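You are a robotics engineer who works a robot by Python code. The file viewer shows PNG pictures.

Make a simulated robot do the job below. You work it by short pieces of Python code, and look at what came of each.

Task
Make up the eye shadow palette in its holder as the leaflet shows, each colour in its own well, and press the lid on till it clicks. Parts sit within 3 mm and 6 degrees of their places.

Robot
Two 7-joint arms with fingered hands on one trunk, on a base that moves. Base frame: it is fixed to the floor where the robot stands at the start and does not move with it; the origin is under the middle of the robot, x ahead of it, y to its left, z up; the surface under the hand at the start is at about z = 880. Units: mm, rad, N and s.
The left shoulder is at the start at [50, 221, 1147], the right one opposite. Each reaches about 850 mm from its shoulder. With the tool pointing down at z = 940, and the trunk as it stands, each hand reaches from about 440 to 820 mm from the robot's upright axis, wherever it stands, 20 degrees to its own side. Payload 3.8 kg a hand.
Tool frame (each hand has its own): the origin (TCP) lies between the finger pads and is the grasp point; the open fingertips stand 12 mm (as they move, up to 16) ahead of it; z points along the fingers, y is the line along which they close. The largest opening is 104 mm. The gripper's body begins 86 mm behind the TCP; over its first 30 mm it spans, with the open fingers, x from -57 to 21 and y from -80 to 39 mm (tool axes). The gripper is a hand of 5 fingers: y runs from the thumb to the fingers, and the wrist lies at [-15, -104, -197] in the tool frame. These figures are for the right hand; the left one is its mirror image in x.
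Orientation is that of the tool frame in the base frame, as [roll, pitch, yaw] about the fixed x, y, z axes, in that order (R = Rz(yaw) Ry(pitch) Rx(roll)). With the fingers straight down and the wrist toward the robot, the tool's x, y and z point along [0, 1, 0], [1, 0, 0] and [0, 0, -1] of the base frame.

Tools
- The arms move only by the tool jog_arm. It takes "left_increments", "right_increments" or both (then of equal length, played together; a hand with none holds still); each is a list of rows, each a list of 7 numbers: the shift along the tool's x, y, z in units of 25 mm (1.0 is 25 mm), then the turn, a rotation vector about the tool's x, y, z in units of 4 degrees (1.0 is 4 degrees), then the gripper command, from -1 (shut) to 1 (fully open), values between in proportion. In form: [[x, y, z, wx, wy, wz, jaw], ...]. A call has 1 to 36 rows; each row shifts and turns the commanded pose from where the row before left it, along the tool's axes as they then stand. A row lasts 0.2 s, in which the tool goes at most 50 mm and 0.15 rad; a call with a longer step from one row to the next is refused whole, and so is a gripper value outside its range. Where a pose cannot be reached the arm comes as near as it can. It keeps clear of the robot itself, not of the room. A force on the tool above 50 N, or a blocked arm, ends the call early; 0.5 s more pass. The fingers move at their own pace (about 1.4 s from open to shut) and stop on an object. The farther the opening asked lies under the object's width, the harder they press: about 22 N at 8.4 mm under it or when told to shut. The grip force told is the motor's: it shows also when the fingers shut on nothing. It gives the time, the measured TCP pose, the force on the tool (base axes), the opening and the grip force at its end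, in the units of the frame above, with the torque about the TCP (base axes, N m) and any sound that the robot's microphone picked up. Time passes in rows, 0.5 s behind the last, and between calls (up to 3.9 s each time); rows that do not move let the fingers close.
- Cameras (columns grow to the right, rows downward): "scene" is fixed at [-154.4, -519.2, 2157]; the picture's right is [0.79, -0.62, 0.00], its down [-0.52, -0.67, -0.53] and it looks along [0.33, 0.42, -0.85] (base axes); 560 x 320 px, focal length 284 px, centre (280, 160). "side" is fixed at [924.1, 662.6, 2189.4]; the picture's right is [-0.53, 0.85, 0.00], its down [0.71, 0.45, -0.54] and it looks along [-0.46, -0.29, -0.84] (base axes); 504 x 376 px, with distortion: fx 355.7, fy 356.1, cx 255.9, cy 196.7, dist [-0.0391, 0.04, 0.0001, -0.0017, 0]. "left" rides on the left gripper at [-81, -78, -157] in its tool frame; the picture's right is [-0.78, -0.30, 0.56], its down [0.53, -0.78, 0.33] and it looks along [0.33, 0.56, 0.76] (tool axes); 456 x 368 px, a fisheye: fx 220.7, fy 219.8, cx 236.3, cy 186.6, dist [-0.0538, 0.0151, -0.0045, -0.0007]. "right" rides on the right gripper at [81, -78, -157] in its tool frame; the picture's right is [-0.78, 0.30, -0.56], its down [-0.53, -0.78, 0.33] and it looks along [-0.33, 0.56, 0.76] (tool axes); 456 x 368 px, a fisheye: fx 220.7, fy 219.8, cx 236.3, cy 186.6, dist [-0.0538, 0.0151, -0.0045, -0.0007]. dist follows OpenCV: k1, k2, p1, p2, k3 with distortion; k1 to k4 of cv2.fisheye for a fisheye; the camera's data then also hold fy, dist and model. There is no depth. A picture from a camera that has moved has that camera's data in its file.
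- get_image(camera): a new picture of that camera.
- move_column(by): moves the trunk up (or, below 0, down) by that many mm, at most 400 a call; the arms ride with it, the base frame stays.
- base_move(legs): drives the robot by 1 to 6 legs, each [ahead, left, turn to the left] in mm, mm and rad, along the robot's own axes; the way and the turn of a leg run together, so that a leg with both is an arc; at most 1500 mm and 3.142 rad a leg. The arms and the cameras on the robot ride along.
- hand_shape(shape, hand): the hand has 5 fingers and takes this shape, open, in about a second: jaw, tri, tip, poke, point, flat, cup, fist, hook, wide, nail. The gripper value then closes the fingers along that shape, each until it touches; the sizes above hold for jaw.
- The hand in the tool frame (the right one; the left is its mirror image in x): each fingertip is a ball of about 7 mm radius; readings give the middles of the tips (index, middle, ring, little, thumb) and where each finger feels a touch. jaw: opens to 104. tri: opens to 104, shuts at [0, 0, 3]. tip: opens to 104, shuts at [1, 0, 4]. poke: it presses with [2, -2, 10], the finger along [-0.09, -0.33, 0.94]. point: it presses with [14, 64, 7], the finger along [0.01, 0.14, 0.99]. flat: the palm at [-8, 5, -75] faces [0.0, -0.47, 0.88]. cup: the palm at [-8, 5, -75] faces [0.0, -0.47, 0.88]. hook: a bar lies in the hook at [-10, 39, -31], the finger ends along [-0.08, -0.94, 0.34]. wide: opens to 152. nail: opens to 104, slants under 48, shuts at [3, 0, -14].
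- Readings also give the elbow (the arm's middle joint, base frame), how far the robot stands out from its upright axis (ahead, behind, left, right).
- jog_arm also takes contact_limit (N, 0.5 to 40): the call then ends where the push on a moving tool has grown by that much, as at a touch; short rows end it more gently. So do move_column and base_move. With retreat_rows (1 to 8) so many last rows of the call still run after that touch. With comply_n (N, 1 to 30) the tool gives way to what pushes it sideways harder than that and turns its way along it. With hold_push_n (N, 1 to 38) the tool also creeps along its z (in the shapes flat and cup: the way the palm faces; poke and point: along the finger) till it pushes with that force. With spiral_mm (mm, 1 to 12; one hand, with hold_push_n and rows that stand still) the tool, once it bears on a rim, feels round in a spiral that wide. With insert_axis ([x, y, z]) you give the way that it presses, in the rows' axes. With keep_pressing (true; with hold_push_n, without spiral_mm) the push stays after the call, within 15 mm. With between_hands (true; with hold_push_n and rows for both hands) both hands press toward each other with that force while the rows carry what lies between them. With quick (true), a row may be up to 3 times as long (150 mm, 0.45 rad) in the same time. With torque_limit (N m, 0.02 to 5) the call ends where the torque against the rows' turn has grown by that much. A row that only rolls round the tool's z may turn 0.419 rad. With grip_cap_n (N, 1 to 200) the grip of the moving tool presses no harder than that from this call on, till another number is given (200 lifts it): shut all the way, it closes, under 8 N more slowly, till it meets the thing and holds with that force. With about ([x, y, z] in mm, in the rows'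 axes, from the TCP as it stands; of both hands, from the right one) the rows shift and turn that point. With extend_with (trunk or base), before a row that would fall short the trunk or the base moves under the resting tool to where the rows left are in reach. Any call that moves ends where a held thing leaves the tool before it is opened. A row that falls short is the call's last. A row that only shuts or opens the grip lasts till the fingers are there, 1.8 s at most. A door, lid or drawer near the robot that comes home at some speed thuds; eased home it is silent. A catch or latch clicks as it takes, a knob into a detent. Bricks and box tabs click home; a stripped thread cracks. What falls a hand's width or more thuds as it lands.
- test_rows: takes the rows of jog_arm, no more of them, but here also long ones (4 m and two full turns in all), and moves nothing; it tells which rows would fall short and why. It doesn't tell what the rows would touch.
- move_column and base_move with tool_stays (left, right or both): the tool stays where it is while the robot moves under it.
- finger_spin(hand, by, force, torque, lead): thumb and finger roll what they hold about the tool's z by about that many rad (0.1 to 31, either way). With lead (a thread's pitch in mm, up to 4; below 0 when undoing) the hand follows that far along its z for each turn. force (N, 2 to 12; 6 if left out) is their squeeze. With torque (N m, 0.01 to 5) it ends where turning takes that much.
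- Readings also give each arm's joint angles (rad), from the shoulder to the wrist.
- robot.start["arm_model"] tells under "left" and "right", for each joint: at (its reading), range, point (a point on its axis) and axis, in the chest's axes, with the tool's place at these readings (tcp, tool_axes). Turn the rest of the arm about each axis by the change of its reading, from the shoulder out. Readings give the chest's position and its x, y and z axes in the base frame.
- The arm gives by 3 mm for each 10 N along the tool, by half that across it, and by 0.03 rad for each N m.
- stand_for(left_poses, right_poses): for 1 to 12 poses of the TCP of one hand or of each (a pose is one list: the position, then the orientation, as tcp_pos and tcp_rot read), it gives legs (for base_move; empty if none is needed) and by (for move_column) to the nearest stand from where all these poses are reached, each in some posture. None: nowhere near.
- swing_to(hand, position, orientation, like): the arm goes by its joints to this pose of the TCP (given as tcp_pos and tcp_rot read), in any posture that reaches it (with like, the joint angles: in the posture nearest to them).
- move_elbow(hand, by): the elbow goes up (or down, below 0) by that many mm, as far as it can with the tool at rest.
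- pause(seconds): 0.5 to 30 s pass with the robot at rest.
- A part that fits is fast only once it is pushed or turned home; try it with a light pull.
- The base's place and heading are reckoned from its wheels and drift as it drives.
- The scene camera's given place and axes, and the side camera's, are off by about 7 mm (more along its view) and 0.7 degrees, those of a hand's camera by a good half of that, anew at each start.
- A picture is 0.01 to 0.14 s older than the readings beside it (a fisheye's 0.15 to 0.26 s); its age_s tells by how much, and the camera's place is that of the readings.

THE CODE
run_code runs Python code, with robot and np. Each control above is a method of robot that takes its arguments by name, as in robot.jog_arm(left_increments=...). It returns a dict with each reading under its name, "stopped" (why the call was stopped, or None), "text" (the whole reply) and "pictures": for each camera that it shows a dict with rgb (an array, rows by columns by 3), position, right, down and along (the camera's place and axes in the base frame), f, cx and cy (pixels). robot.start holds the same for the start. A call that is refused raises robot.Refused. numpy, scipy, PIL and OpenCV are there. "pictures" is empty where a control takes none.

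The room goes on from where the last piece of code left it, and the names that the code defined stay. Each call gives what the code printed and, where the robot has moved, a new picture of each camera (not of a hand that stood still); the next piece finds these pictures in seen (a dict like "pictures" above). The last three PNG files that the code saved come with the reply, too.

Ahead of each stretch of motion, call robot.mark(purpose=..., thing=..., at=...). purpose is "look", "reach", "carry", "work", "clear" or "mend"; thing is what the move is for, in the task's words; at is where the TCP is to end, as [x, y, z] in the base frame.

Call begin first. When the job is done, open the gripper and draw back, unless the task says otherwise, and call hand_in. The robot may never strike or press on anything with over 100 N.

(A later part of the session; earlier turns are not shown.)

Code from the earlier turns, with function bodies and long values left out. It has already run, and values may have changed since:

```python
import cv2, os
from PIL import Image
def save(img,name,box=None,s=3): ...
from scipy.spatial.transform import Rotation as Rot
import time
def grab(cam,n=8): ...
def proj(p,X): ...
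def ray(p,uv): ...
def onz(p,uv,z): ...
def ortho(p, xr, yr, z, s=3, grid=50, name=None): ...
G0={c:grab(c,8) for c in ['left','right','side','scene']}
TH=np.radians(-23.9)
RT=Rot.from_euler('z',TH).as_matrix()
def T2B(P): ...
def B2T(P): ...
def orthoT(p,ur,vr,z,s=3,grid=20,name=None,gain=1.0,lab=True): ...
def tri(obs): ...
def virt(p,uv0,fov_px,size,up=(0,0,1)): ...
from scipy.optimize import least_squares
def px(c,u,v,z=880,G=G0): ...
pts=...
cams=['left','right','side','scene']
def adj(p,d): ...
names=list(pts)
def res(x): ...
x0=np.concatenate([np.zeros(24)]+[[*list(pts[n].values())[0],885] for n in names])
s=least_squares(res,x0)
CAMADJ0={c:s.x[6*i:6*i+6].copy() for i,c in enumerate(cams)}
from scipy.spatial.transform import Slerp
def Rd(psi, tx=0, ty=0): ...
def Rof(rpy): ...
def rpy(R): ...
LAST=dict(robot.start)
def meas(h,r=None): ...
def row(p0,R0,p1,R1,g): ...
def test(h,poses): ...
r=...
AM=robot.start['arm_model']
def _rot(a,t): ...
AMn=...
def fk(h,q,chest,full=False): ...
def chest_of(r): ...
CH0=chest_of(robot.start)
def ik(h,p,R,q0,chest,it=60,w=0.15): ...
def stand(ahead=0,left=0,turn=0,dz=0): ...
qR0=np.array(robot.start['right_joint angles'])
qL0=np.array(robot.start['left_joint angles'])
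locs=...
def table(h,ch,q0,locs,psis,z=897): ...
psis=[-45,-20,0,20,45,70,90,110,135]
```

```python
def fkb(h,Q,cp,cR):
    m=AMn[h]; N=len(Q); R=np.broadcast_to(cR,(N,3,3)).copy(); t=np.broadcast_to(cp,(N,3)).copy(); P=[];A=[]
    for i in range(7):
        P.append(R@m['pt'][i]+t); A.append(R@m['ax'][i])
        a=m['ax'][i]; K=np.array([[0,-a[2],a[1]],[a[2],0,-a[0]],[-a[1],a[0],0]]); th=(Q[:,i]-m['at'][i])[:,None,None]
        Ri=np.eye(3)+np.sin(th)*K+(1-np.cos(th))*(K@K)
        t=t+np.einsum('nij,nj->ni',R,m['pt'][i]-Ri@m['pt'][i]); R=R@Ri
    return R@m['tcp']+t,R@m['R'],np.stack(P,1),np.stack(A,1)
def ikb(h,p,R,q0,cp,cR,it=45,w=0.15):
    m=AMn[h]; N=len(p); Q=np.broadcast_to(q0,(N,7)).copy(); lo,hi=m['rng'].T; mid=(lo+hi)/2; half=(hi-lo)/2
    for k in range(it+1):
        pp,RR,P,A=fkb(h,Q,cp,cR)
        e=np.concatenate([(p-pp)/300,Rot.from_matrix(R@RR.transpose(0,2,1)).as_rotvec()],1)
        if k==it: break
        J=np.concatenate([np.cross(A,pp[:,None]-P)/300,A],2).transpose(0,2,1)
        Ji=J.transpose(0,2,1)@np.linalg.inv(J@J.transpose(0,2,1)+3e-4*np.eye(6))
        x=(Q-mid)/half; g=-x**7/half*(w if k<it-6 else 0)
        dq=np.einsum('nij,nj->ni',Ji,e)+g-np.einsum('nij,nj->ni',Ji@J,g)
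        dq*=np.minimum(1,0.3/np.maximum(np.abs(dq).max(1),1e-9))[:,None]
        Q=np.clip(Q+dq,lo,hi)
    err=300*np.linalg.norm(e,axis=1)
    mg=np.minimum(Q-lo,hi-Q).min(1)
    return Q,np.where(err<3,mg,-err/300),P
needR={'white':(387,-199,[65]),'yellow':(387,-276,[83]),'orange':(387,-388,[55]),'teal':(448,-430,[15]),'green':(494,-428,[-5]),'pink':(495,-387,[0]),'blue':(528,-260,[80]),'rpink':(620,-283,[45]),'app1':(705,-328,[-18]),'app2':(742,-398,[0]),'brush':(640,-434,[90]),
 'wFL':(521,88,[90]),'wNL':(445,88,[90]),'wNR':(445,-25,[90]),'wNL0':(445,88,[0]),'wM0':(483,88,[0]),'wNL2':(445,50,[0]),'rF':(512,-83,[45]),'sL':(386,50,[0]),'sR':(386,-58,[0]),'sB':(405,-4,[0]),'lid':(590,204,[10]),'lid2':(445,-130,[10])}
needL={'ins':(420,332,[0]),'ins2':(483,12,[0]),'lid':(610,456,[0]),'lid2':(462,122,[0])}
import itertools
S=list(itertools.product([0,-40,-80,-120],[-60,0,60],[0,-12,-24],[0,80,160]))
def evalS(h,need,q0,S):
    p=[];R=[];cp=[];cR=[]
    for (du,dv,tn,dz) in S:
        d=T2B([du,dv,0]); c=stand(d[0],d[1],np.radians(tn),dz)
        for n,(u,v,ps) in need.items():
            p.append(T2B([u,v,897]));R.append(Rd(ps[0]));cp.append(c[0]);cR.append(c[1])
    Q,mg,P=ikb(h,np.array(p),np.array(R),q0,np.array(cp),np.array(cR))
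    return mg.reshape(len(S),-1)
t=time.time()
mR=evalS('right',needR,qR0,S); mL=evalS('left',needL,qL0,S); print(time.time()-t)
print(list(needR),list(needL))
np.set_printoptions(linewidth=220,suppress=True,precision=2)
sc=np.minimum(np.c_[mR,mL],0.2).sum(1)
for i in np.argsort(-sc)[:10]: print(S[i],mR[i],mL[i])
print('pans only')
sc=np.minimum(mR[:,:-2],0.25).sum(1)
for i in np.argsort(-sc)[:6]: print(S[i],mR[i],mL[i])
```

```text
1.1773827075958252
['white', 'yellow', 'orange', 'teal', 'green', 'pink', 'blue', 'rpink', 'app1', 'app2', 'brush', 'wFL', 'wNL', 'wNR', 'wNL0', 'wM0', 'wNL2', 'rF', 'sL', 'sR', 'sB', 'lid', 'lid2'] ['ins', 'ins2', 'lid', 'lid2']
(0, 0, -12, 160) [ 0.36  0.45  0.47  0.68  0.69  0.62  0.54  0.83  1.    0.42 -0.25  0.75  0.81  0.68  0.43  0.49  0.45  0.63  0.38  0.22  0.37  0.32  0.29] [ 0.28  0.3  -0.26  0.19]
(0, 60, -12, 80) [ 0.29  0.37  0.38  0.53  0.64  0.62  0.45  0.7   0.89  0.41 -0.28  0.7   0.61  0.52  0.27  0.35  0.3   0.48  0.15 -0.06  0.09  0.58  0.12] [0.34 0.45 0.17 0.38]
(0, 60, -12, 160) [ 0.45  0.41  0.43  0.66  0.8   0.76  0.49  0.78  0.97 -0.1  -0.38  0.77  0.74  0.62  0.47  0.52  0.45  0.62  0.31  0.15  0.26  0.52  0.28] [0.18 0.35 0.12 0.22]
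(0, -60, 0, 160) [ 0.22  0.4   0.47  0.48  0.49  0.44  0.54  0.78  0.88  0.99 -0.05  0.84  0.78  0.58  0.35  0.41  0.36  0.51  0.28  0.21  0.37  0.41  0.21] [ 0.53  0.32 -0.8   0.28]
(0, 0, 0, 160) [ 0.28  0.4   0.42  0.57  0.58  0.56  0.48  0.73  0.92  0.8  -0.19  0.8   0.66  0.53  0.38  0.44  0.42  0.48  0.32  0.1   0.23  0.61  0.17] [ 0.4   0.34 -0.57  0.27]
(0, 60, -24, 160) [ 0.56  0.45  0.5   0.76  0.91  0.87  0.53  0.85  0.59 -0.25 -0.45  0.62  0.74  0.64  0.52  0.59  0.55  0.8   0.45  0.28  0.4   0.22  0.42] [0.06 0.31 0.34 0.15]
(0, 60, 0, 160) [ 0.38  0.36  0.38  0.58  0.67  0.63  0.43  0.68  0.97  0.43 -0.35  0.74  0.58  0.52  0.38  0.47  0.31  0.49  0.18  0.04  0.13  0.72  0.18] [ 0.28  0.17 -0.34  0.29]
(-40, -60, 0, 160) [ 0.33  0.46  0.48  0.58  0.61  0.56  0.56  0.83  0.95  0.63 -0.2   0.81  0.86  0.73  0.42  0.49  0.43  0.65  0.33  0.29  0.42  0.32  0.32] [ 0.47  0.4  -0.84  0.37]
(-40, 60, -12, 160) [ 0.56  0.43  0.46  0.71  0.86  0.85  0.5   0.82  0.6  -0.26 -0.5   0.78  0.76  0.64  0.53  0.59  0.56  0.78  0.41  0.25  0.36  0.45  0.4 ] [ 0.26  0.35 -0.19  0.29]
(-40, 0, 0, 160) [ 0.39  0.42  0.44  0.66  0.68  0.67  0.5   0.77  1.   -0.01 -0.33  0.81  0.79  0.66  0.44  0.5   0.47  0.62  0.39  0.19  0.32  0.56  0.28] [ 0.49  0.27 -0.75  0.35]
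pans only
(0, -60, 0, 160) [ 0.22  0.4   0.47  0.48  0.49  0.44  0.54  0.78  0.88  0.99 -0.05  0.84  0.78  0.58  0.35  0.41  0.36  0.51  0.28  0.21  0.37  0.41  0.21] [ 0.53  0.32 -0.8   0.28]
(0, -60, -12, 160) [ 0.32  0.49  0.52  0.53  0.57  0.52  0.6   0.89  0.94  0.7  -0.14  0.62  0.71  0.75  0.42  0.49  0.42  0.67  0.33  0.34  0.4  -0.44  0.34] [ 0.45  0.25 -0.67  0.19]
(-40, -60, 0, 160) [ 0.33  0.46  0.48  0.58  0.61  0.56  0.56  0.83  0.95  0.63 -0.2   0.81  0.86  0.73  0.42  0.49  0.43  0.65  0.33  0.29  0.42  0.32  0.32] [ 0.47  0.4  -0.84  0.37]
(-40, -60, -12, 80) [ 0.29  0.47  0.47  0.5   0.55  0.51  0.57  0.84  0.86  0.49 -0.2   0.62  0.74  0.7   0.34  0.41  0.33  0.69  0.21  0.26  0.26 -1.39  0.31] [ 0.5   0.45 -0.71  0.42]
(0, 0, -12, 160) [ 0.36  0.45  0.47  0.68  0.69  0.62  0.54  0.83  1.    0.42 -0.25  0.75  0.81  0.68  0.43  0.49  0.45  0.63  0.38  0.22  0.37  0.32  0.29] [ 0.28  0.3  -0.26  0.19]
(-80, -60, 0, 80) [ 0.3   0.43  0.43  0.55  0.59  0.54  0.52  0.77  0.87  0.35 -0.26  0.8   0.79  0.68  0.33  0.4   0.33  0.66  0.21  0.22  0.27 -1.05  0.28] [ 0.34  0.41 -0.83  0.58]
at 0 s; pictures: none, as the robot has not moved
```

```python
CMD={h:(meas(h)[0],Rof([np.pi,0,np.pi/2])) for h in ['left','right']}
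GRIP={'left':1.0,'right':1.0}
LOG=[]
def show(r,hs=('left','right')):
    print('t',r.get('time'),'stopped',r.get('stopped'))
    for h in hs:
        if h+'_tcp_pos' not in r: continue
        p,R=meas(h,r); c,C=CMD[h]
        Rt=RT.T@R; psi=np.degrees(np.arctan2(Rt[1,1],Rt[0,1]))
        print(h,'T',np.round(B2T(p),1),'psi %.1f'%psi,'ztilt',np.round(np.degrees(Rt[:2,2]),1),'err',np.round(B2T(p-c),1),np.round(np.degrees(B2T(Rot.from_matrix(R@C.T).as_rotvec())),2),'F',np.round(B2T(r[h+'_ft_force']),1),'M',np.round(B2T(r[h+'_moment']),2),'w',r[h+'_gripper_width'],'gf',r[h+'_grip_force'])
        print('   tips',r[h+'_fingertips'],'q',r[h+'_joint angles'])
    ex=[l for l in r['text'].split('\n') if not any(l.startswith(k) for k in ['time','left_tcp','right_tcp','left_ft','right_ft','left_mom','right_mom','left_grip','right_grip','left_shape','right_shape','left_fingertips','right_fingertips','left_joint','right_joint','left_elbow','right_elbow','trunk','robot x','stands','chest'])]
    if ex: print('   ',' | '.join(ex))
def upd(r):
    global LAST
    if 'left_tcp_pos' in r or 'right_tcp_pos' in r: LAST={**LAST,**r}
    LOG.append({k:v for k,v in r.items() if k!='pictures'}); return r
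def resync(h): CMD[h]=meas(h)
def plan(h,wps,v=40,blend=25,acc=14,n=None,wmax=0.13,start=None):
    # wps: (pT or None, R or None, g or None); returns list of (p,R,g) per row
    p,R=start or CMD[h]; g=GRIP[h]; Ps=[p];Rs=[R];Gs=[g]
    for w in wps:
        p=T2B(w[0]) if w[0] is not None else p; R=w[1] if w[1] is not None else R; g=w[2] if len(w)>2 and w[2] is not None else g
        Ps.append(p);Rs.append(R);Gs.append(g)
    L=[0]
    for i in range(1,len(Ps)):
        d=np.linalg.norm(Ps[i]-Ps[i-1]); a=Rot.from_matrix(Rs[i-1].T@Rs[i]).magnitude()*v/wmax
        L.append(L[-1]+max(d,a,1e-3))
    L=np.array(L); N=600; s=np.linspace(0,L[-1],N)
    P=np.stack([np.interp(s,L,np.array(Ps)[:,k]) for k in range(3)],1); G=np.interp(s,L,Gs)
    Q=Slerp(L,Rot.from_matrix(np.array(Rs)))(np.clip(s,0,L[-1])).as_quat()
    for i in range(1,N):
        if Q[i]@Q[i-1]<0: Q[i]*=-1
    k=int(min(blend/max(L[-1],1e-3)*N,N//2-1))
    if k>0 and len(wps)>1:
        def sm(A):
            B=np.concatenate([2*A[0]-A[k:0:-1],A,2*A[-1]-A[-2:-k-2:-1]]); w=np.hanning(2*k+3)[1:-1]; w/=w.sum()
            return np.stack([np.convolve(B[:,j],w,'valid') for j in range(A.shape[1])],1)
        P=sm(P); Q=sm(Q)
    if n is None:
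        n=1
        while True:
            sp=np.minimum(np.minimum((np.arange(n)+1)*acc,(n-np.arange(n))*acc*0.7),v)
            if sp.sum()>=L[-1]: break
            n+=1
    else: sp=np.minimum(np.minimum((np.arange(n)+1)*acc,(n-np.arange(n))*acc*0.7),v)
    si=np.cumsum(sp)/sp.sum()*L[-1]; out=[]
    for x in si:
        pp=np.array([np.interp(x,s,P[:,j]) for j in range(3)]); qq=np.array([np.interp(x,s,Q[:,j]) for j in range(4)])
        out.append((pp,Rot.from_quat(qq).as_matrix(),float(np.interp(x,s,G))))
    out[-1]=(Ps[-1],Rs[-1],Gs[-1])
    return out
def torows(h,seq):
    p,R=CMD[h]; rows=[]
    for q,S,g in seq: rows.append(row(p,R,q,S,np.clip(g,-1,1))); p,R=q,S
    return rows
def run(seqs,check=True,quiet=False,**kw):
    n=max(len(s) for s in seqs.values())
    seqs={h:list(s)+[s[-1]]*(n-len(s)) for h,s in seqs.items()}
    args={h+'_increments':torows(h,s) for h,s in seqs.items()}
    if check:
        t=robot.test_rows(**args)['text']
        if 'fall short' in t: raise RuntimeError(t)
    r=upd(robot.jog_arm(**args,**kw))
    for h,s in seqs.items():
        GRIP[h]=s[-1][2]
        if r.get('stopped') or 'hold_push_n' in kw or 'comply_n' in kw: CMD[h]=(meas(h)[0],s[-1][1] if not r.get('stopped') or Rot.from_matrix(s[-1][1].T@meas(h)[1]).magnitude()<0.02 else meas(h)[1])
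        else: CMD[h]=(s[-1][0],s[-1][1])
    if not quiet: show(r,tuple(seqs))
    return r
def gw(w,full=104): return float(np.clip(2*w/full-1,-1,1))
def mark(purpose,thing,atT): robot.mark(purpose=purpose,thing=thing,at=[float(x) for x in np.round(T2B(atT),1)])
OBS=[]
def snap(cam,tag='',n=6):
    p=grab(cam,n); p['cam']=cam; p['tag']=tag
    if cam in ('left','right'):
        p['tcp']=meas(cam); p['tips']=np.array(LAST[cam+'_fingertips'])
    OBS.append(p); p['id']=len(OBS)-1; return p
for c in ['left','right']:
    G0[c].update(cam=c,tag='start',tcp=meas(c),tips=np.array(LAST[c+'_fingertips']),id=len(OBS)); OBS.append(G0[c])
    p,R=meas(c); print(c,R.T@(G0[c]['position']-p),R.T@G0[c]['right'],R.T@G0[c]['along'])
mark('reach','well insert',[420,314,960])
r=upd(robot.move_column(by=150,tool_stays='both')); show(r); print(r['chest position'],r['chest axes'],r['robot x, y, heading'],r['trunk travel left (down, up)'])
r=upd(robot.hand_shape(shape='tip',hand='left')); show(r,['left'])
```

```text
left [ -83.92  -77.54 -157.66] [-0.78 -0.3   0.56] [0.33 0.56 0.76]
right [  81.44  -77.47 -157.7 ] [-0.78  0.3  -0.56] [-0.33  0.56  0.76]
t 2.9 stopped None
left T [ 475.5  190.7 1152.3] psi 23.9 ztilt [-0.  -0.1] err [ 0.8 -0.8 -1.4] [-0.07  0.01 -0.05] F [-0.6  0.3 -0.1] M [0.01 0.03 0.02] w 103.7 gf 0.0
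   tips [[-5.5, 58.3, 2.7], [11.1, 58.8, 3.5], [28.4, 60.7, 0.1], [43.4, 57.3, -19.4], [-0.6, -59.2, 1.6]] q [1.628, 0.391, -1.489, 1.703, -2.145, 1.494, -1.831]
right T [ 522.5 -287.1 1207.3] psi 23.9 ztilt [-0.1 -0.1] err [-1.  -0.3 -1.4] [-0.06  0.14 -0.05] F [-0.1  0.4 -0.2] M [-0.02 -0.01  0.  ] w 103.5 gf 0.0
   tips [[6.2, 58.0, 2.5], [-11.3, 59.8, 4.5], [-27.6, 59.0, -0.3], [-42.6, 57.4, -19.5], [-0.5, -58.8, 1.8]] q [0.11, 0.939, 0.724, 2.044, 1.119, -1.857, 0.021]
[-25.0, 0.3, 1305.2] [[0.9998, 0.0, -0.0188], [0.0, 1.0, 0.0], [0.0188, 0.0, 0.9998]] [-3.3, -1.1, 0.001] [-375.0, 81.0]
t 3.8 stopped None
left T [ 475.   191.7 1152.5] psi 23.9 ztilt [ 0.1 -0. ] err [ 0.3  0.1 -1.2] [-0.04 -0.05 -0.05] F [ 0.3 -0.2 -0.2] M [0.02 0.03 0.03] w 97.7 gf 0.1
   tips [[0.1, 58.5, 1.8], [9.4, -3.4, -42.6], [26.3, -8.0, -50.5], [36.5, -9.4, -54.2], [-0.6, -59.2, 1.6]] q [1.63, 0.391, -1.487, 1.703, -2.145, 1.496, -1.831]
at 4 s; pictures: scene, left, side
```

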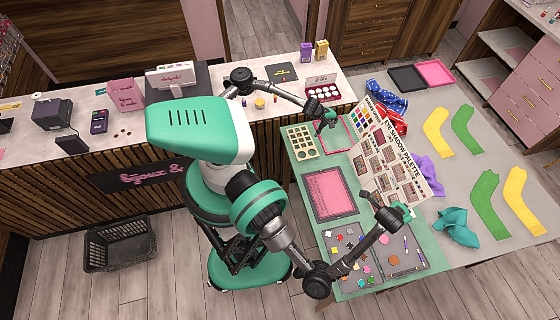

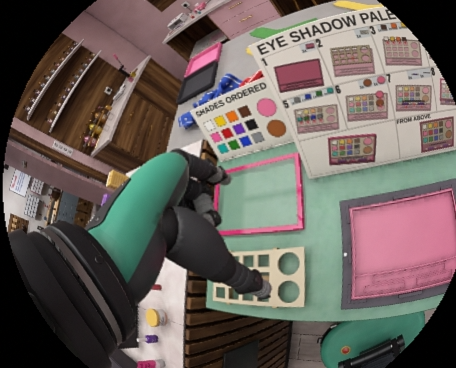

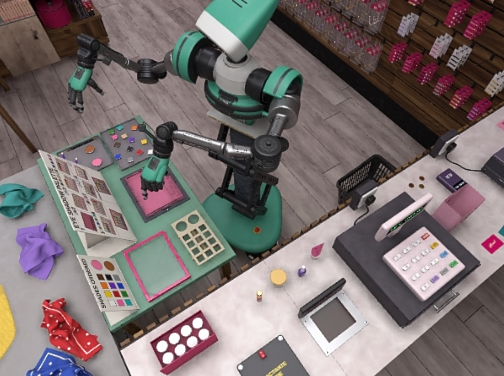

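```python
for psi in [26,-22]:
    print(psi,test('left',[(T2B([420,314,980]),Rd(psi)),(T2B([420,314,900]),Rd(psi)),(T2B([420,314,950]),Rd(psi)),(T2B([483,-6,950]),Rd(psi)),(T2B([483,-6,895]),Rd(psi))])['text'][:200])
    for P in [[420,314,900],[483,-6,895]]:
        q,e,mg,_=ik('left',T2B(P),Rd(psi),LAST['left_joint angles'],chest_of(LAST)); print(q,e,mg)
a=snap('left','start2'); b=snap('side','s2'); c=snap('scene','s2'); d=snap('right','start2')
```

```text
26 every row is in reach
left fingertips at the last pose, as now bent (base frame): [[497.0, -200.0, 894.0], [434.0, -193.0, 943.0], [431.0, -177.0, 951.0], [429.0, -166.0, 957.0], [379.0, -204.0, 894.0
[ 1.3   0.69 -1.82  1.71 -2.57  1.01 -1.66] 2.4851471923844083e-13 0.2901490922512102
[ 1.25 -0.28 -1.88  1.08 -2.46  1.26 -1.43] 4.145522580956348e-13 0.1170116973269631
-22 every row is in reach
left fingertips at the last pose, as now bent (base frame): [[479.0, -244.0, 894.0], [443.0, -193.0, 943.0], [452.0, -180.0, 951.0], [459.0, -171.0, 957.0], [397.0, -159.0, 894.0
[ 1.47  0.74 -2.01  1.57 -1.78  0.41 -2.99] 3.7061452032658873e-13 0.012071216979282706
[ 1.29 -0.05 -1.87  1.25 -2.3   0.72 -2.26] 4.358667936832004e-13 0.3524086969952254
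at 18 s; pictures: scene, side
```

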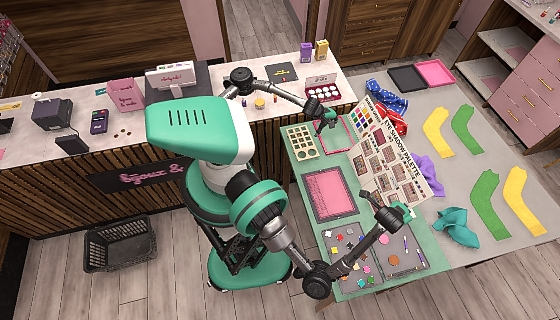

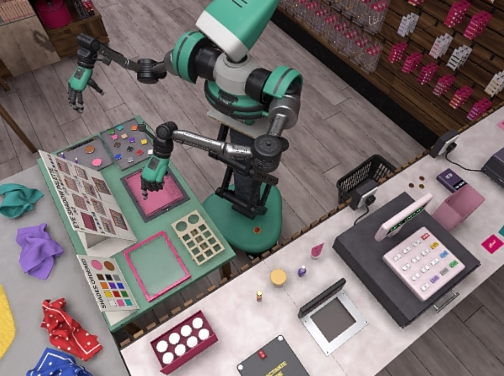

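```python
mark('reach','well insert',[420,314,990])
r=run({'left':plan('left',[([420,314,990],Rd(26),gw(70))])})
a=snap('left','overinsert',4)
save(a['rgb'],'a.png',(130,40,456,368),4)
orthoT(a,(340,720),(130,470),900,3.4,name='b.png')
```

```text
t 20.9 stopped None
left T [419.6 313.9 990.5] psi 26.0 ztilt [-0.1  0. ] err [-0.4 -0.1  0.5] [ 0.04  0.06 -0.03] F [-0.1 -0.2  0.1] M [-0.04 -0.02 -0.03] w 68.6 gf 0.1
   tips [[0.0, 38.6, 3.8], [9.3, -4.3, -48.7], [25.1, -6.8, -55.9], [35.4, -7.9, -62.2], [0.2, -41.1, 3.4]] q [1.384, 0.775, -1.67, 1.866, -2.424, 1.173, -1.796]
    left joints allow a turn about the tool's z of: [0.698, -5.236]
at 21 s; pictures: scene, left, side, a.png, b.png
```

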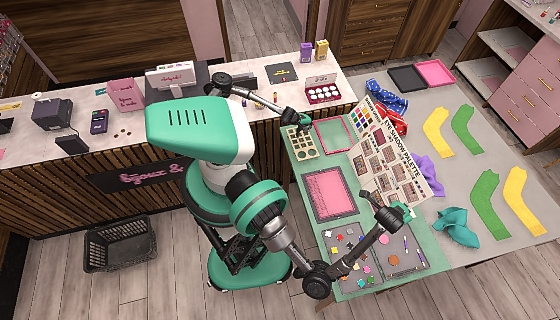

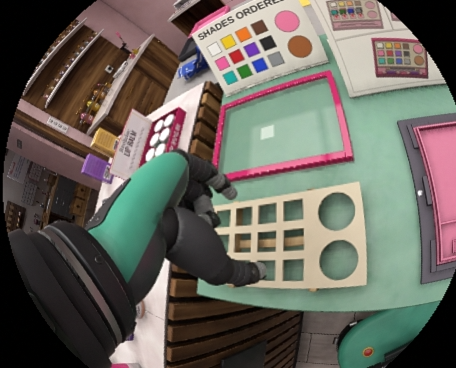

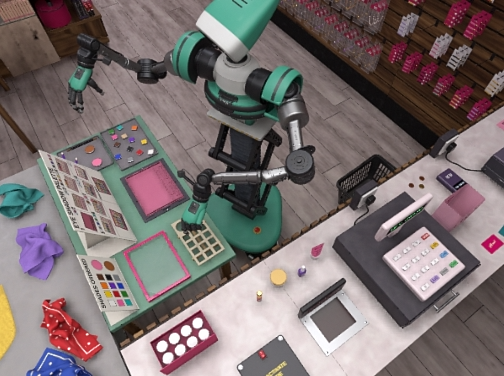

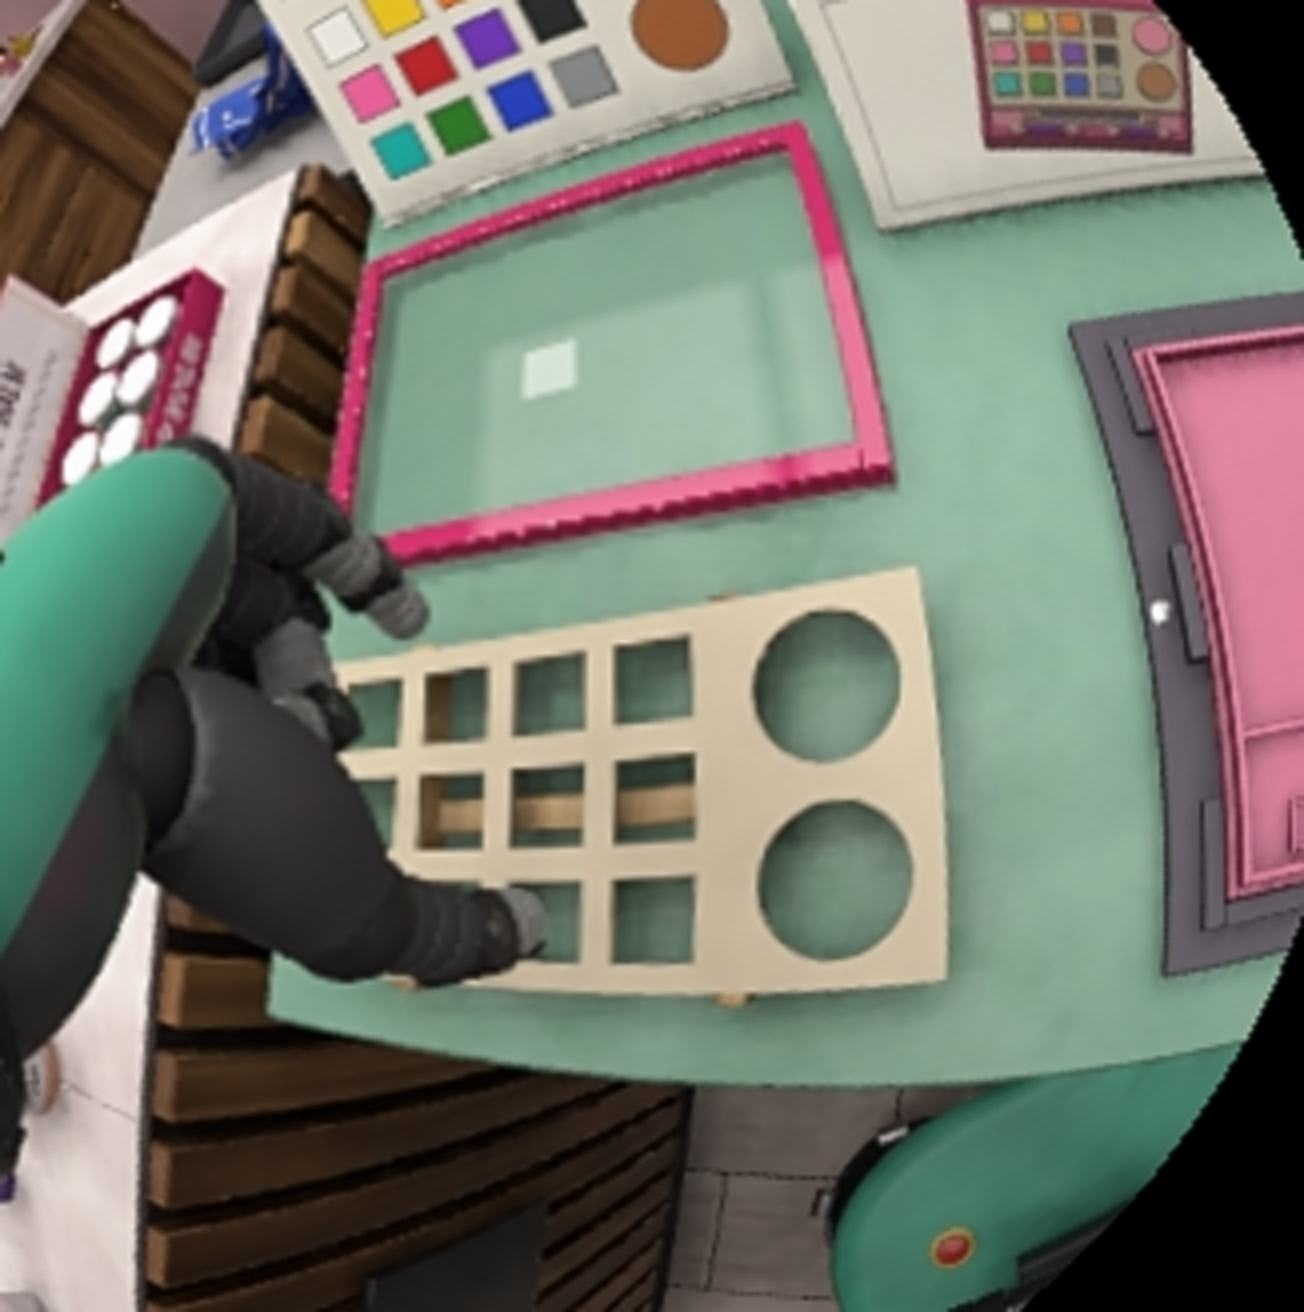

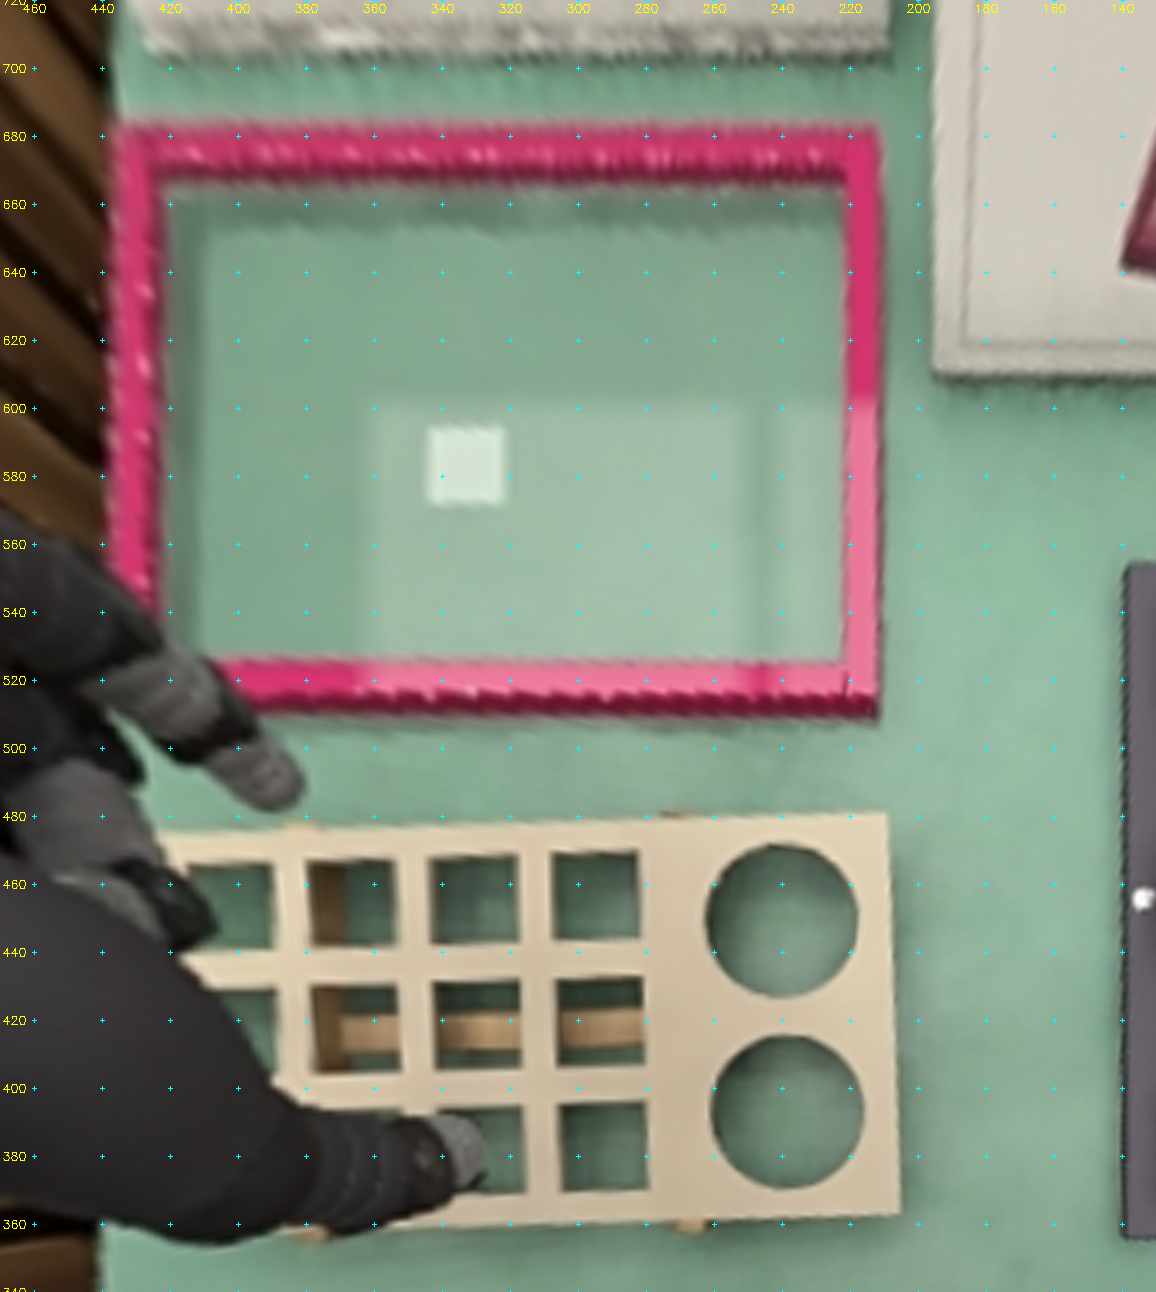

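```python
for o in OBS:
    if 'tcp' in o:
        p,R=o['tcp']; C=np.array([o['right'],o['down'],o['along']]).T
        print(o['cam'],o['tag'],R.T@(o['position']-p),np.degrees(Rot.from_matrix(R.T@C).as_rotvec()))
def zoom(o,box,s,name,gamma=1.0):
    x0,y0,x1,y1=box; im=o['f32'][y0:y1,x0:x1]/255
    im=cv2.resize(im**gamma,None,fx=s,fy=s,interpolation=cv2.INTER_LANCZOS4)
    Image.fromarray(np.clip(im*255,0,255).astype(np.uint8)).save(name)
zoom(a,(205,170,375,300),8,'a.png',0.7)
zoom(a,(385,105,456,295),7,'b.png',0.7)
s3=snap('side','s3',3)
zoom(s3,(100,150,240,310),8,'c.png',0.8)
```

```text
left start [ -83.92  -77.54 -157.66] [ -38.61  -38.5  -143.61]
right start [  81.44  -77.47 -157.7 ] [-38.63  38.61 143.52]
left start2 [ -84.12  -77.94 -158.76] [ -38.62  -38.49 -143.6 ]
right start2 [  80.54  -77.77 -157.  ] [-38.62  38.6  143.52]
left overinsert [ -82.96  -78.35 -156.94] [ -38.69  -38.49 -143.63]
at 21 s; pictures: a.png, b.png, c.png
```

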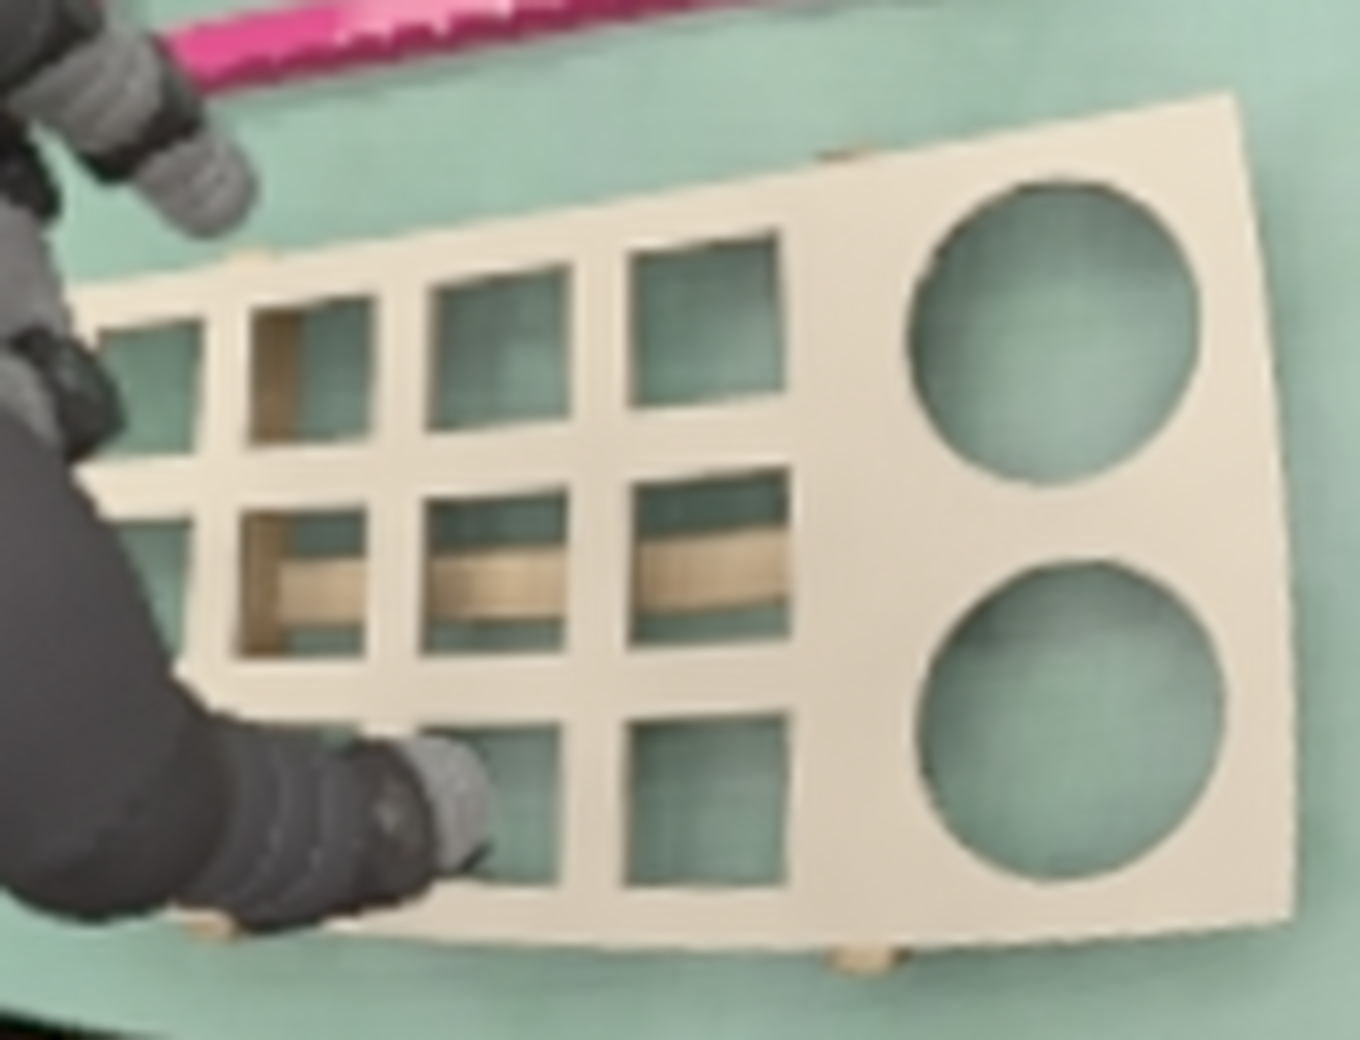

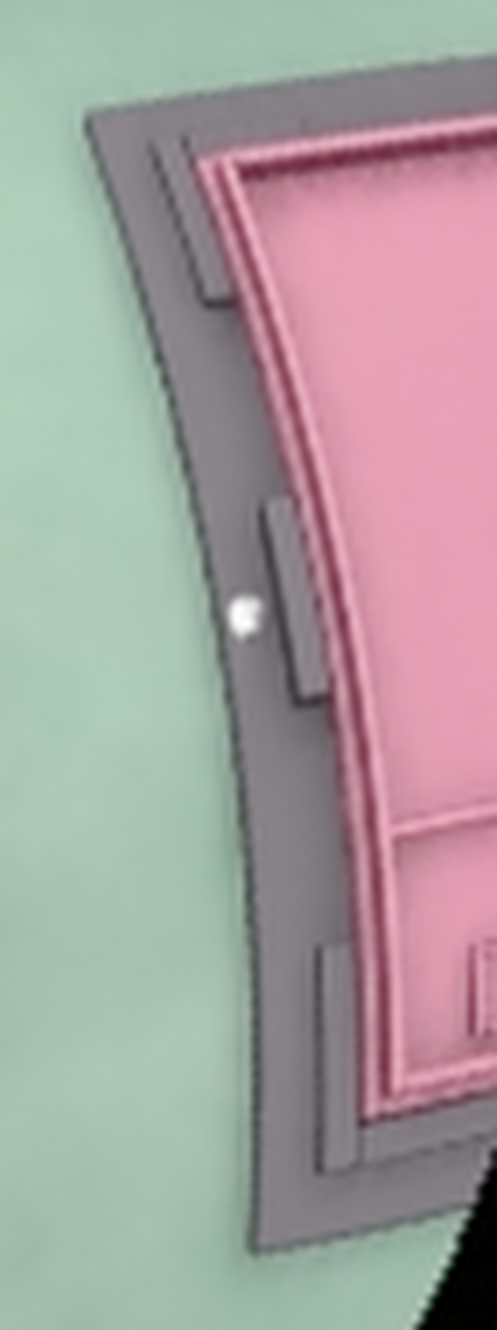

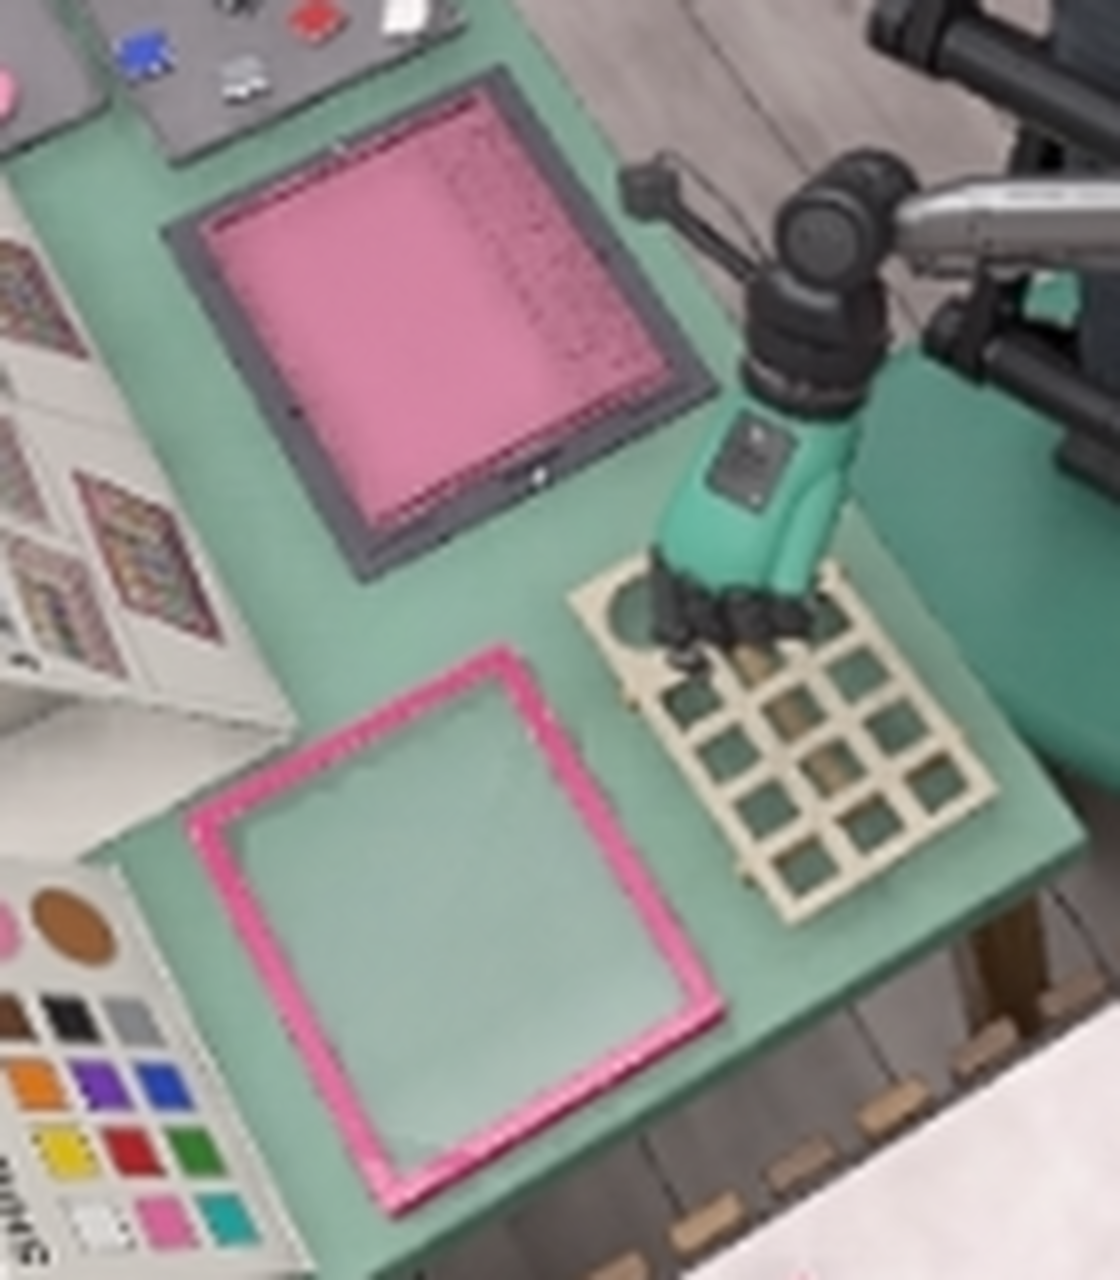

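```python
from scipy.ndimage import map_coordinates, gaussian_filter1d
def camadj(o,d):
    C=np.array([o['right'],o['down'],o['along']]).T
    C=Rot.from_matrix(C).as_matrix()
    q={k:o[k] for k in o if k in('f','fy','cx','cy','dist','model','rgb','f32')}
    q['position']=o['position']+C@d[:3]; C=C@Rot.from_rotvec(np.radians(d[3:6])).as_matrix()
    q['right'],q['down'],q['along']=C.T
    return q
def rect(cu,cv,hu,hv,step,trim=0.15,sides='FNLR'):
    # returns local pts (N,2), outward normals
    P=[];Nn=[]
    for sd in sides:
        hl=hv if sd in 'FN' else hu; tr=min(hl*trim*2,5) 
        n=max(2,int(step)); t=np.linspace(-1,1,n)*(hl-tr)
        if sd=='F': P+=[np.c_[np.full(n,cu+hu),cv+t]]; Nn+=[np.tile([1,0],(n,1))]
        if sd=='N': P+=[np.c_[np.full(n,cu-hu),cv+t]]; Nn+=[np.tile([-1,0],(n,1))]
        if sd=='L': P+=[np.c_[cu+t,np.full(n,cv+hv)]]; Nn+=[np.tile([0,1],(n,1))]
        if sd=='R': P+=[np.c_[cu+t,np.full(n,cv-hv)]]; Nn+=[np.tile([0,-1],(n,1))]
    return np.vstack(P),np.vstack(Nn).astype(float)
def circ(cu,cv,r,n):
    t=np.linspace(0,2*np.pi,n,endpoint=False); N=np.c_[np.cos(t),np.sin(t)]
    return np.array([cu,cv])+r*N,N
def place(P,N,pose):
    u,v,z,yaw=pose[:4]; R=Rot.from_euler('z',yaw,degrees=True).as_matrix()
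    if len(pose)>4: R=R@Rot.from_euler('xy',pose[4:6],degrees=True).as_matrix()
    P3=np.c_[P,np.zeros(len(P))] if P.shape[1]==2 else P
    return T2B(P3@R.T+[u,v,z]),T2B(np.c_[N,np.zeros(len(N))]@R.T)
def ins_local(m):
    P,N=rect(0,0,m['iW']/2,m['iL']/2,24); P=[P];N=[N]
    for i in (-1,0,1):
        for j in range(4):
            p,n=rect(i*m['pitch'],m['c4']+j*m['pitch'],m['well']/2,m['well']/2,4); P.append(p);N.append(-n)
    for i in (-1,1):
        p,n=circ(i*m['rU'],m['rV'],m['rD']/2,24); P.append(p);N.append(-n)
    return np.vstack(P),np.vstack(N)
def findedges(q,X,Nrm,chan,rng=3.0,ming=8,test=None,sig=0.5):
    uv=proj(q,X); T=np.cross(Nrm,[0,0,1.]); t=proj(q,X+T*0.5)-proj(q,X-T*0.5); t/=np.linalg.norm(t,axis=1,keepdims=True)
    n=np.c_[t[:,1],-t[:,0]]; sgn=np.sign(np.sum(n*(proj(q,X+Nrm*0.5)-uv),1)); n*=sgn[:,None]
    s=np.arange(-rng-2,rng+2.01,0.2); img=chan(q['f32']); prof=0
    for dt in (-0.7,0,0.7):
        S=uv[:,None]+s[None,:,None]*n[:,None]+dt*t[:,None]
        prof=prof+map_coordinates(img,[S[...,1],S[...,0]],order=3,mode='nearest',prefilter=True)/3
    g=-gaussian_filter1d(prof,sig/0.2,axis=1,order=1)/0.2   # falling outward
    g2=g.copy(); g2[:,np.abs(s)>rng]=-1e9; k=g2.argmax(1); i=np.arange(len(k))
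    a,b,c=g[i,k-1],g[i,k],g[i,k+1]; off=s[k]+0.2*np.clip(0.5*(a-c)/(a-2*b+c-1e-9),-1,1)
    ok=(b>ming)&(b>=a)&(b>=c); E=uv+off[:,None]*n
    H,W=img.shape; ok&=(E[:,0]>3)&(E[:,0]<W-4)&(E[:,1]>3)&(E[:,1]<H-4)
    if q.get('model')=='fisheye': ok&=np.hypot(E[:,0]-q['cx'],E[:,1]-q['cy'])<226
    if test is not None:
        d=1.6 
        ci=np.stack([map_coordinates(q['f32'][...,c_],[(E-d*n)[:,1],(E-d*n)[:,0]],order=1,mode='nearest') for c_ in range(3)],1)
        co=np.stack([map_coordinates(q['f32'][...,c_],[(E+d*n)[:,1],(E+d*n)[:,0]],order=1,mode='nearest') for c_ in range(3)],1)
        ok&=test(ci,co)
    return E,n,ok
chR=lambda f:f[...,0]
chNG=lambda f:-f[...,1]
chRG=lambda f:f[...,0]-f[...,1]
t_ins=lambda ci,co:(ci[:,0]>150)&(ci[:,0]>ci[:,2])&(co[:,1]>co[:,0]+5)&(co[:,1]>60)
t_hold=lambda ci,co:(co[:,1]>co[:,0]+12)&(np.abs(ci[:,0]-ci[:,1])<25)&(ci[:,1]>50)&(ci[:,1]<140)
t_lid=lambda ci,co:(ci[:,0]>ci[:,1]+40)&(co[:,1]>co[:,0]-10)
M=dict(iu=420,iv=316,iz=900,iyaw=1.7,iW=118,iL=220,pitch=36,c4=-21,well=26,rU=28,rV=-77,rD=45,
       hu=461.5,hv=-4,hz=883.5,hyaw=0,hW=215,hL=275,lu=608,lv=330,lz=894,lyaw=0,lWi=152,lLi=212)
for c in cams:
    for k in range(6): M[c+str(k)]=0.
def cd(m,c): return np.array([m[c+str(k)] for k in range(6)])
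def Q(o,m=None): return camadj(o,cd(m or M,o['cam']))
def f_ins(m): return place(*ins_local(m),[m['iu'],m['iv'],m['iz'],m['iyaw']])
def f_hold(m): return place(*rect(0,0,m['hW']/2,m['hL']/2,30),[m['hu'],m['hv'],m['hz'],m['hyaw']])
def f_lid(m):
    P,N=rect(0,0,m['lWi']/2,m['lLi']/2,24); return place(P,-N,[m['lu'],m['lv'],m['lz'],m['lyaw']])
FEAT={'ins':(f_ins,chR,t_ins),'hold':(f_hold,chNG,t_hold),'lid':(f_lid,chRG,t_lid)}
# start values for camera deltas from the point fit
for c in cams:
    C=np.array([G0[c]['right'],G0[c]['down'],G0[c]['along']]).T; d=np.r_[C.T@CAMADJ0[c][:3],np.degrees(C.T@CAMADJ0[c][3:])]
    for k in range(6): M[c+str(k)]=d[k]
def collect(pairs,rng=2.5):
    D=[]
    for o,fn in pairs:
        f,ch,ts=FEAT[fn]; X,N=f(M); q=Q(o)
        E,n,ok=findedges(q,X,N,ch,rng,test=ts)
        if fn=='lid': ok&=np.sum((q['position']-X)*N,1)<0   # only edges that hide the wall
        if fn=='hold': ok&=np.sum((q['position']-X)*N,1)<0.25*(q['position'][2]-880)
        D.append((o,fn,E,n,ok))
    return D
PRI={}
for c in cams:
    s=0.55 if c in('left','right') else 1
    for k in range(6): PRI[c+str(k)]=(0,(4.5 if k<3 else 0.45)*s)
def solve(D,free,extra=None,sig=0.35,verbose=True):
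    def res(x):
        m=dict(M); m.update(zip(free,x)); r=[]; cache={}
        for o,fn,E,n,ok in D:
            if fn not in cache: cache[fn]=FEAT[fn][0](m)[0]
            X=cache[fn][ok]
            w=1/sig/np.sqrt(max(1,ok.sum()/40))
            e=np.sum((proj(Q(o,m),X)-E[ok])*n[ok],1)
            e=np.sign(e)*np.sqrt(2*0.25*(np.sqrt(1+e*e/0.25)-1))
            r.append(e*w)
        r.append(np.array([(m[k]-PRI[k][0])/PRI[k][1] for k in free if k in PRI]))
        if extra: r.append(extra(m))
        return np.concatenate(r)
    s=least_squares(res,[M[k] for k in free],x_scale=1.0,diff_step=None,max_nfev=30)
    M.update(zip(free,map(float,s.x)))
    sd=np.sqrt(np.diag(np.linalg.pinv(s.jac.T@s.jac)))
    if verbose:
        print(' '.join('%s=%.2f(%.2f)'%(k,M[k],d) for k,d in zip(free,sd)))
        for o,fn,E,n,ok in D:
            e=np.sum((proj(Q(o),FEAT[fn][0](M)[0][ok])-E[ok])*n[ok],1)
            if ok.sum(): print(o['cam'],o['tag'],fn,ok.sum(),'mean %.2f mad %.2f'%(e.mean(),1.48*np.median(np.abs(e-np.median(e)))),end='; ')
        print()
def overlay(o,fns,box,s,name,pts=None):
    x0,y0,x1,y1=box; im=cv2.resize(o['rgb'][y0:y1,x0:x1],None,fx=s,fy=s,interpolation=cv2.INTER_CUBIC)
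    Xs=[FEAT[fn][0](M)[0] for fn in fns]+([pts] if pts is not None else [])
    for X in Xs:
        for u,v in proj(Q(o),X): cv2.circle(im,(int(round((u-x0+0.5)*s-0.5)),int(round((v-y0+0.5)*s-0.5))),1,(255,0,0),-1)
    Image.fromarray(im).save(name); return im
for c in ['side','scene']: G0[c].update(cam=c,tag='start')
O={o['cam']+'_'+o['tag']:o for o in OBS}
pairs=[(o,fn) for o in [O['left_start'],O['left_overinsert'],O['right_start'],O['side_s3'],G0['scene']] for fn in ['ins','hold','lid']]
free=list(M)
for it in range(3):
    D=collect(pairs,3 if it==0 else 1.8); solve(D,free,verbose=it==2)
overlay(O['left_overinsert'],['ins','hold','lid'],(200,60,456,310),5,'a.png');
```

```text
iu=417.18(1.89) iv=318.70(1.81) iz=888.15(2.03) iyaw=2.13(0.14) iW=123.21(0.36) iL=225.49(0.66) pitch=37.88(0.14) c4=-22.63(0.35) well=27.02(0.23) rU=29.38(0.18) rV=-78.76(0.36) rD=46.80(0.26) hu=460.13(1.90) hv=-6.60(1.75) hz=874.71(2.05) hyaw=-0.02(0.13) hW=219.02(0.47) hL=278.62(0.86) lu=613.43(1753.86) lv=331.75(4.42) lz=883.58(2.02) lyaw=0.13(0.14) lWi=165.01(3507.72) lLi=216.85(0.87) left0=2.42(1.78) left1=2.35(1.86) left2=-0.32(1.81) left3=-0.30(0.05) left4=-0.30(0.10) left5=-0.38(0.12) right0=0.55(1.89) right1=1.40(1.89) right2=2.44(1.83) right3=-0.60(0.15) right4=0.01(0.17) right5=-0.46(0.12) side0=4.87(3.72) side1=4.80(3.85) side2=-11.98(3.27) side3=-0.06(0.15) side4=0.04(0.14) side5=0.14(0.17) scene0=2.41(3.78) scene1=-0.54(3.86) scene2=-6.22(3.16) scene3=0.09(0.15) scene4=0.21(0.15) scene5=0.19(0.15)
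left start ins 175 mean -0.00 mad 0.24; left start hold 79 mean -0.10 mad 0.15; left start lid 45 mean -0.01 mad 0.17; left overinsert ins 195 mean 0.09 mad 0.24; left overinsert hold 15 mean 0.06 mad 0.12; left overinsert lid 43 mean 0.06 mad 0.08; right start ins 45 mean -0.27 mad 0.10; right start hold 118 mean 0.02 mad 0.08; right start lid 37 mean -0.06 mad 0.07; side s3 ins 186 mean -0.00 mad 0.13; side s3 hold 80 mean 0.05 mad 0.07; side s3 lid 21 mean 0.00 mad 0.03; scene start ins 191 mean -0.01 mad 0.15; scene start hold 86 mean 0.07 mad 0.11; scene start lid 40 mean -0.10 mad 0.03;
at 21 s; pictures: a.png
```

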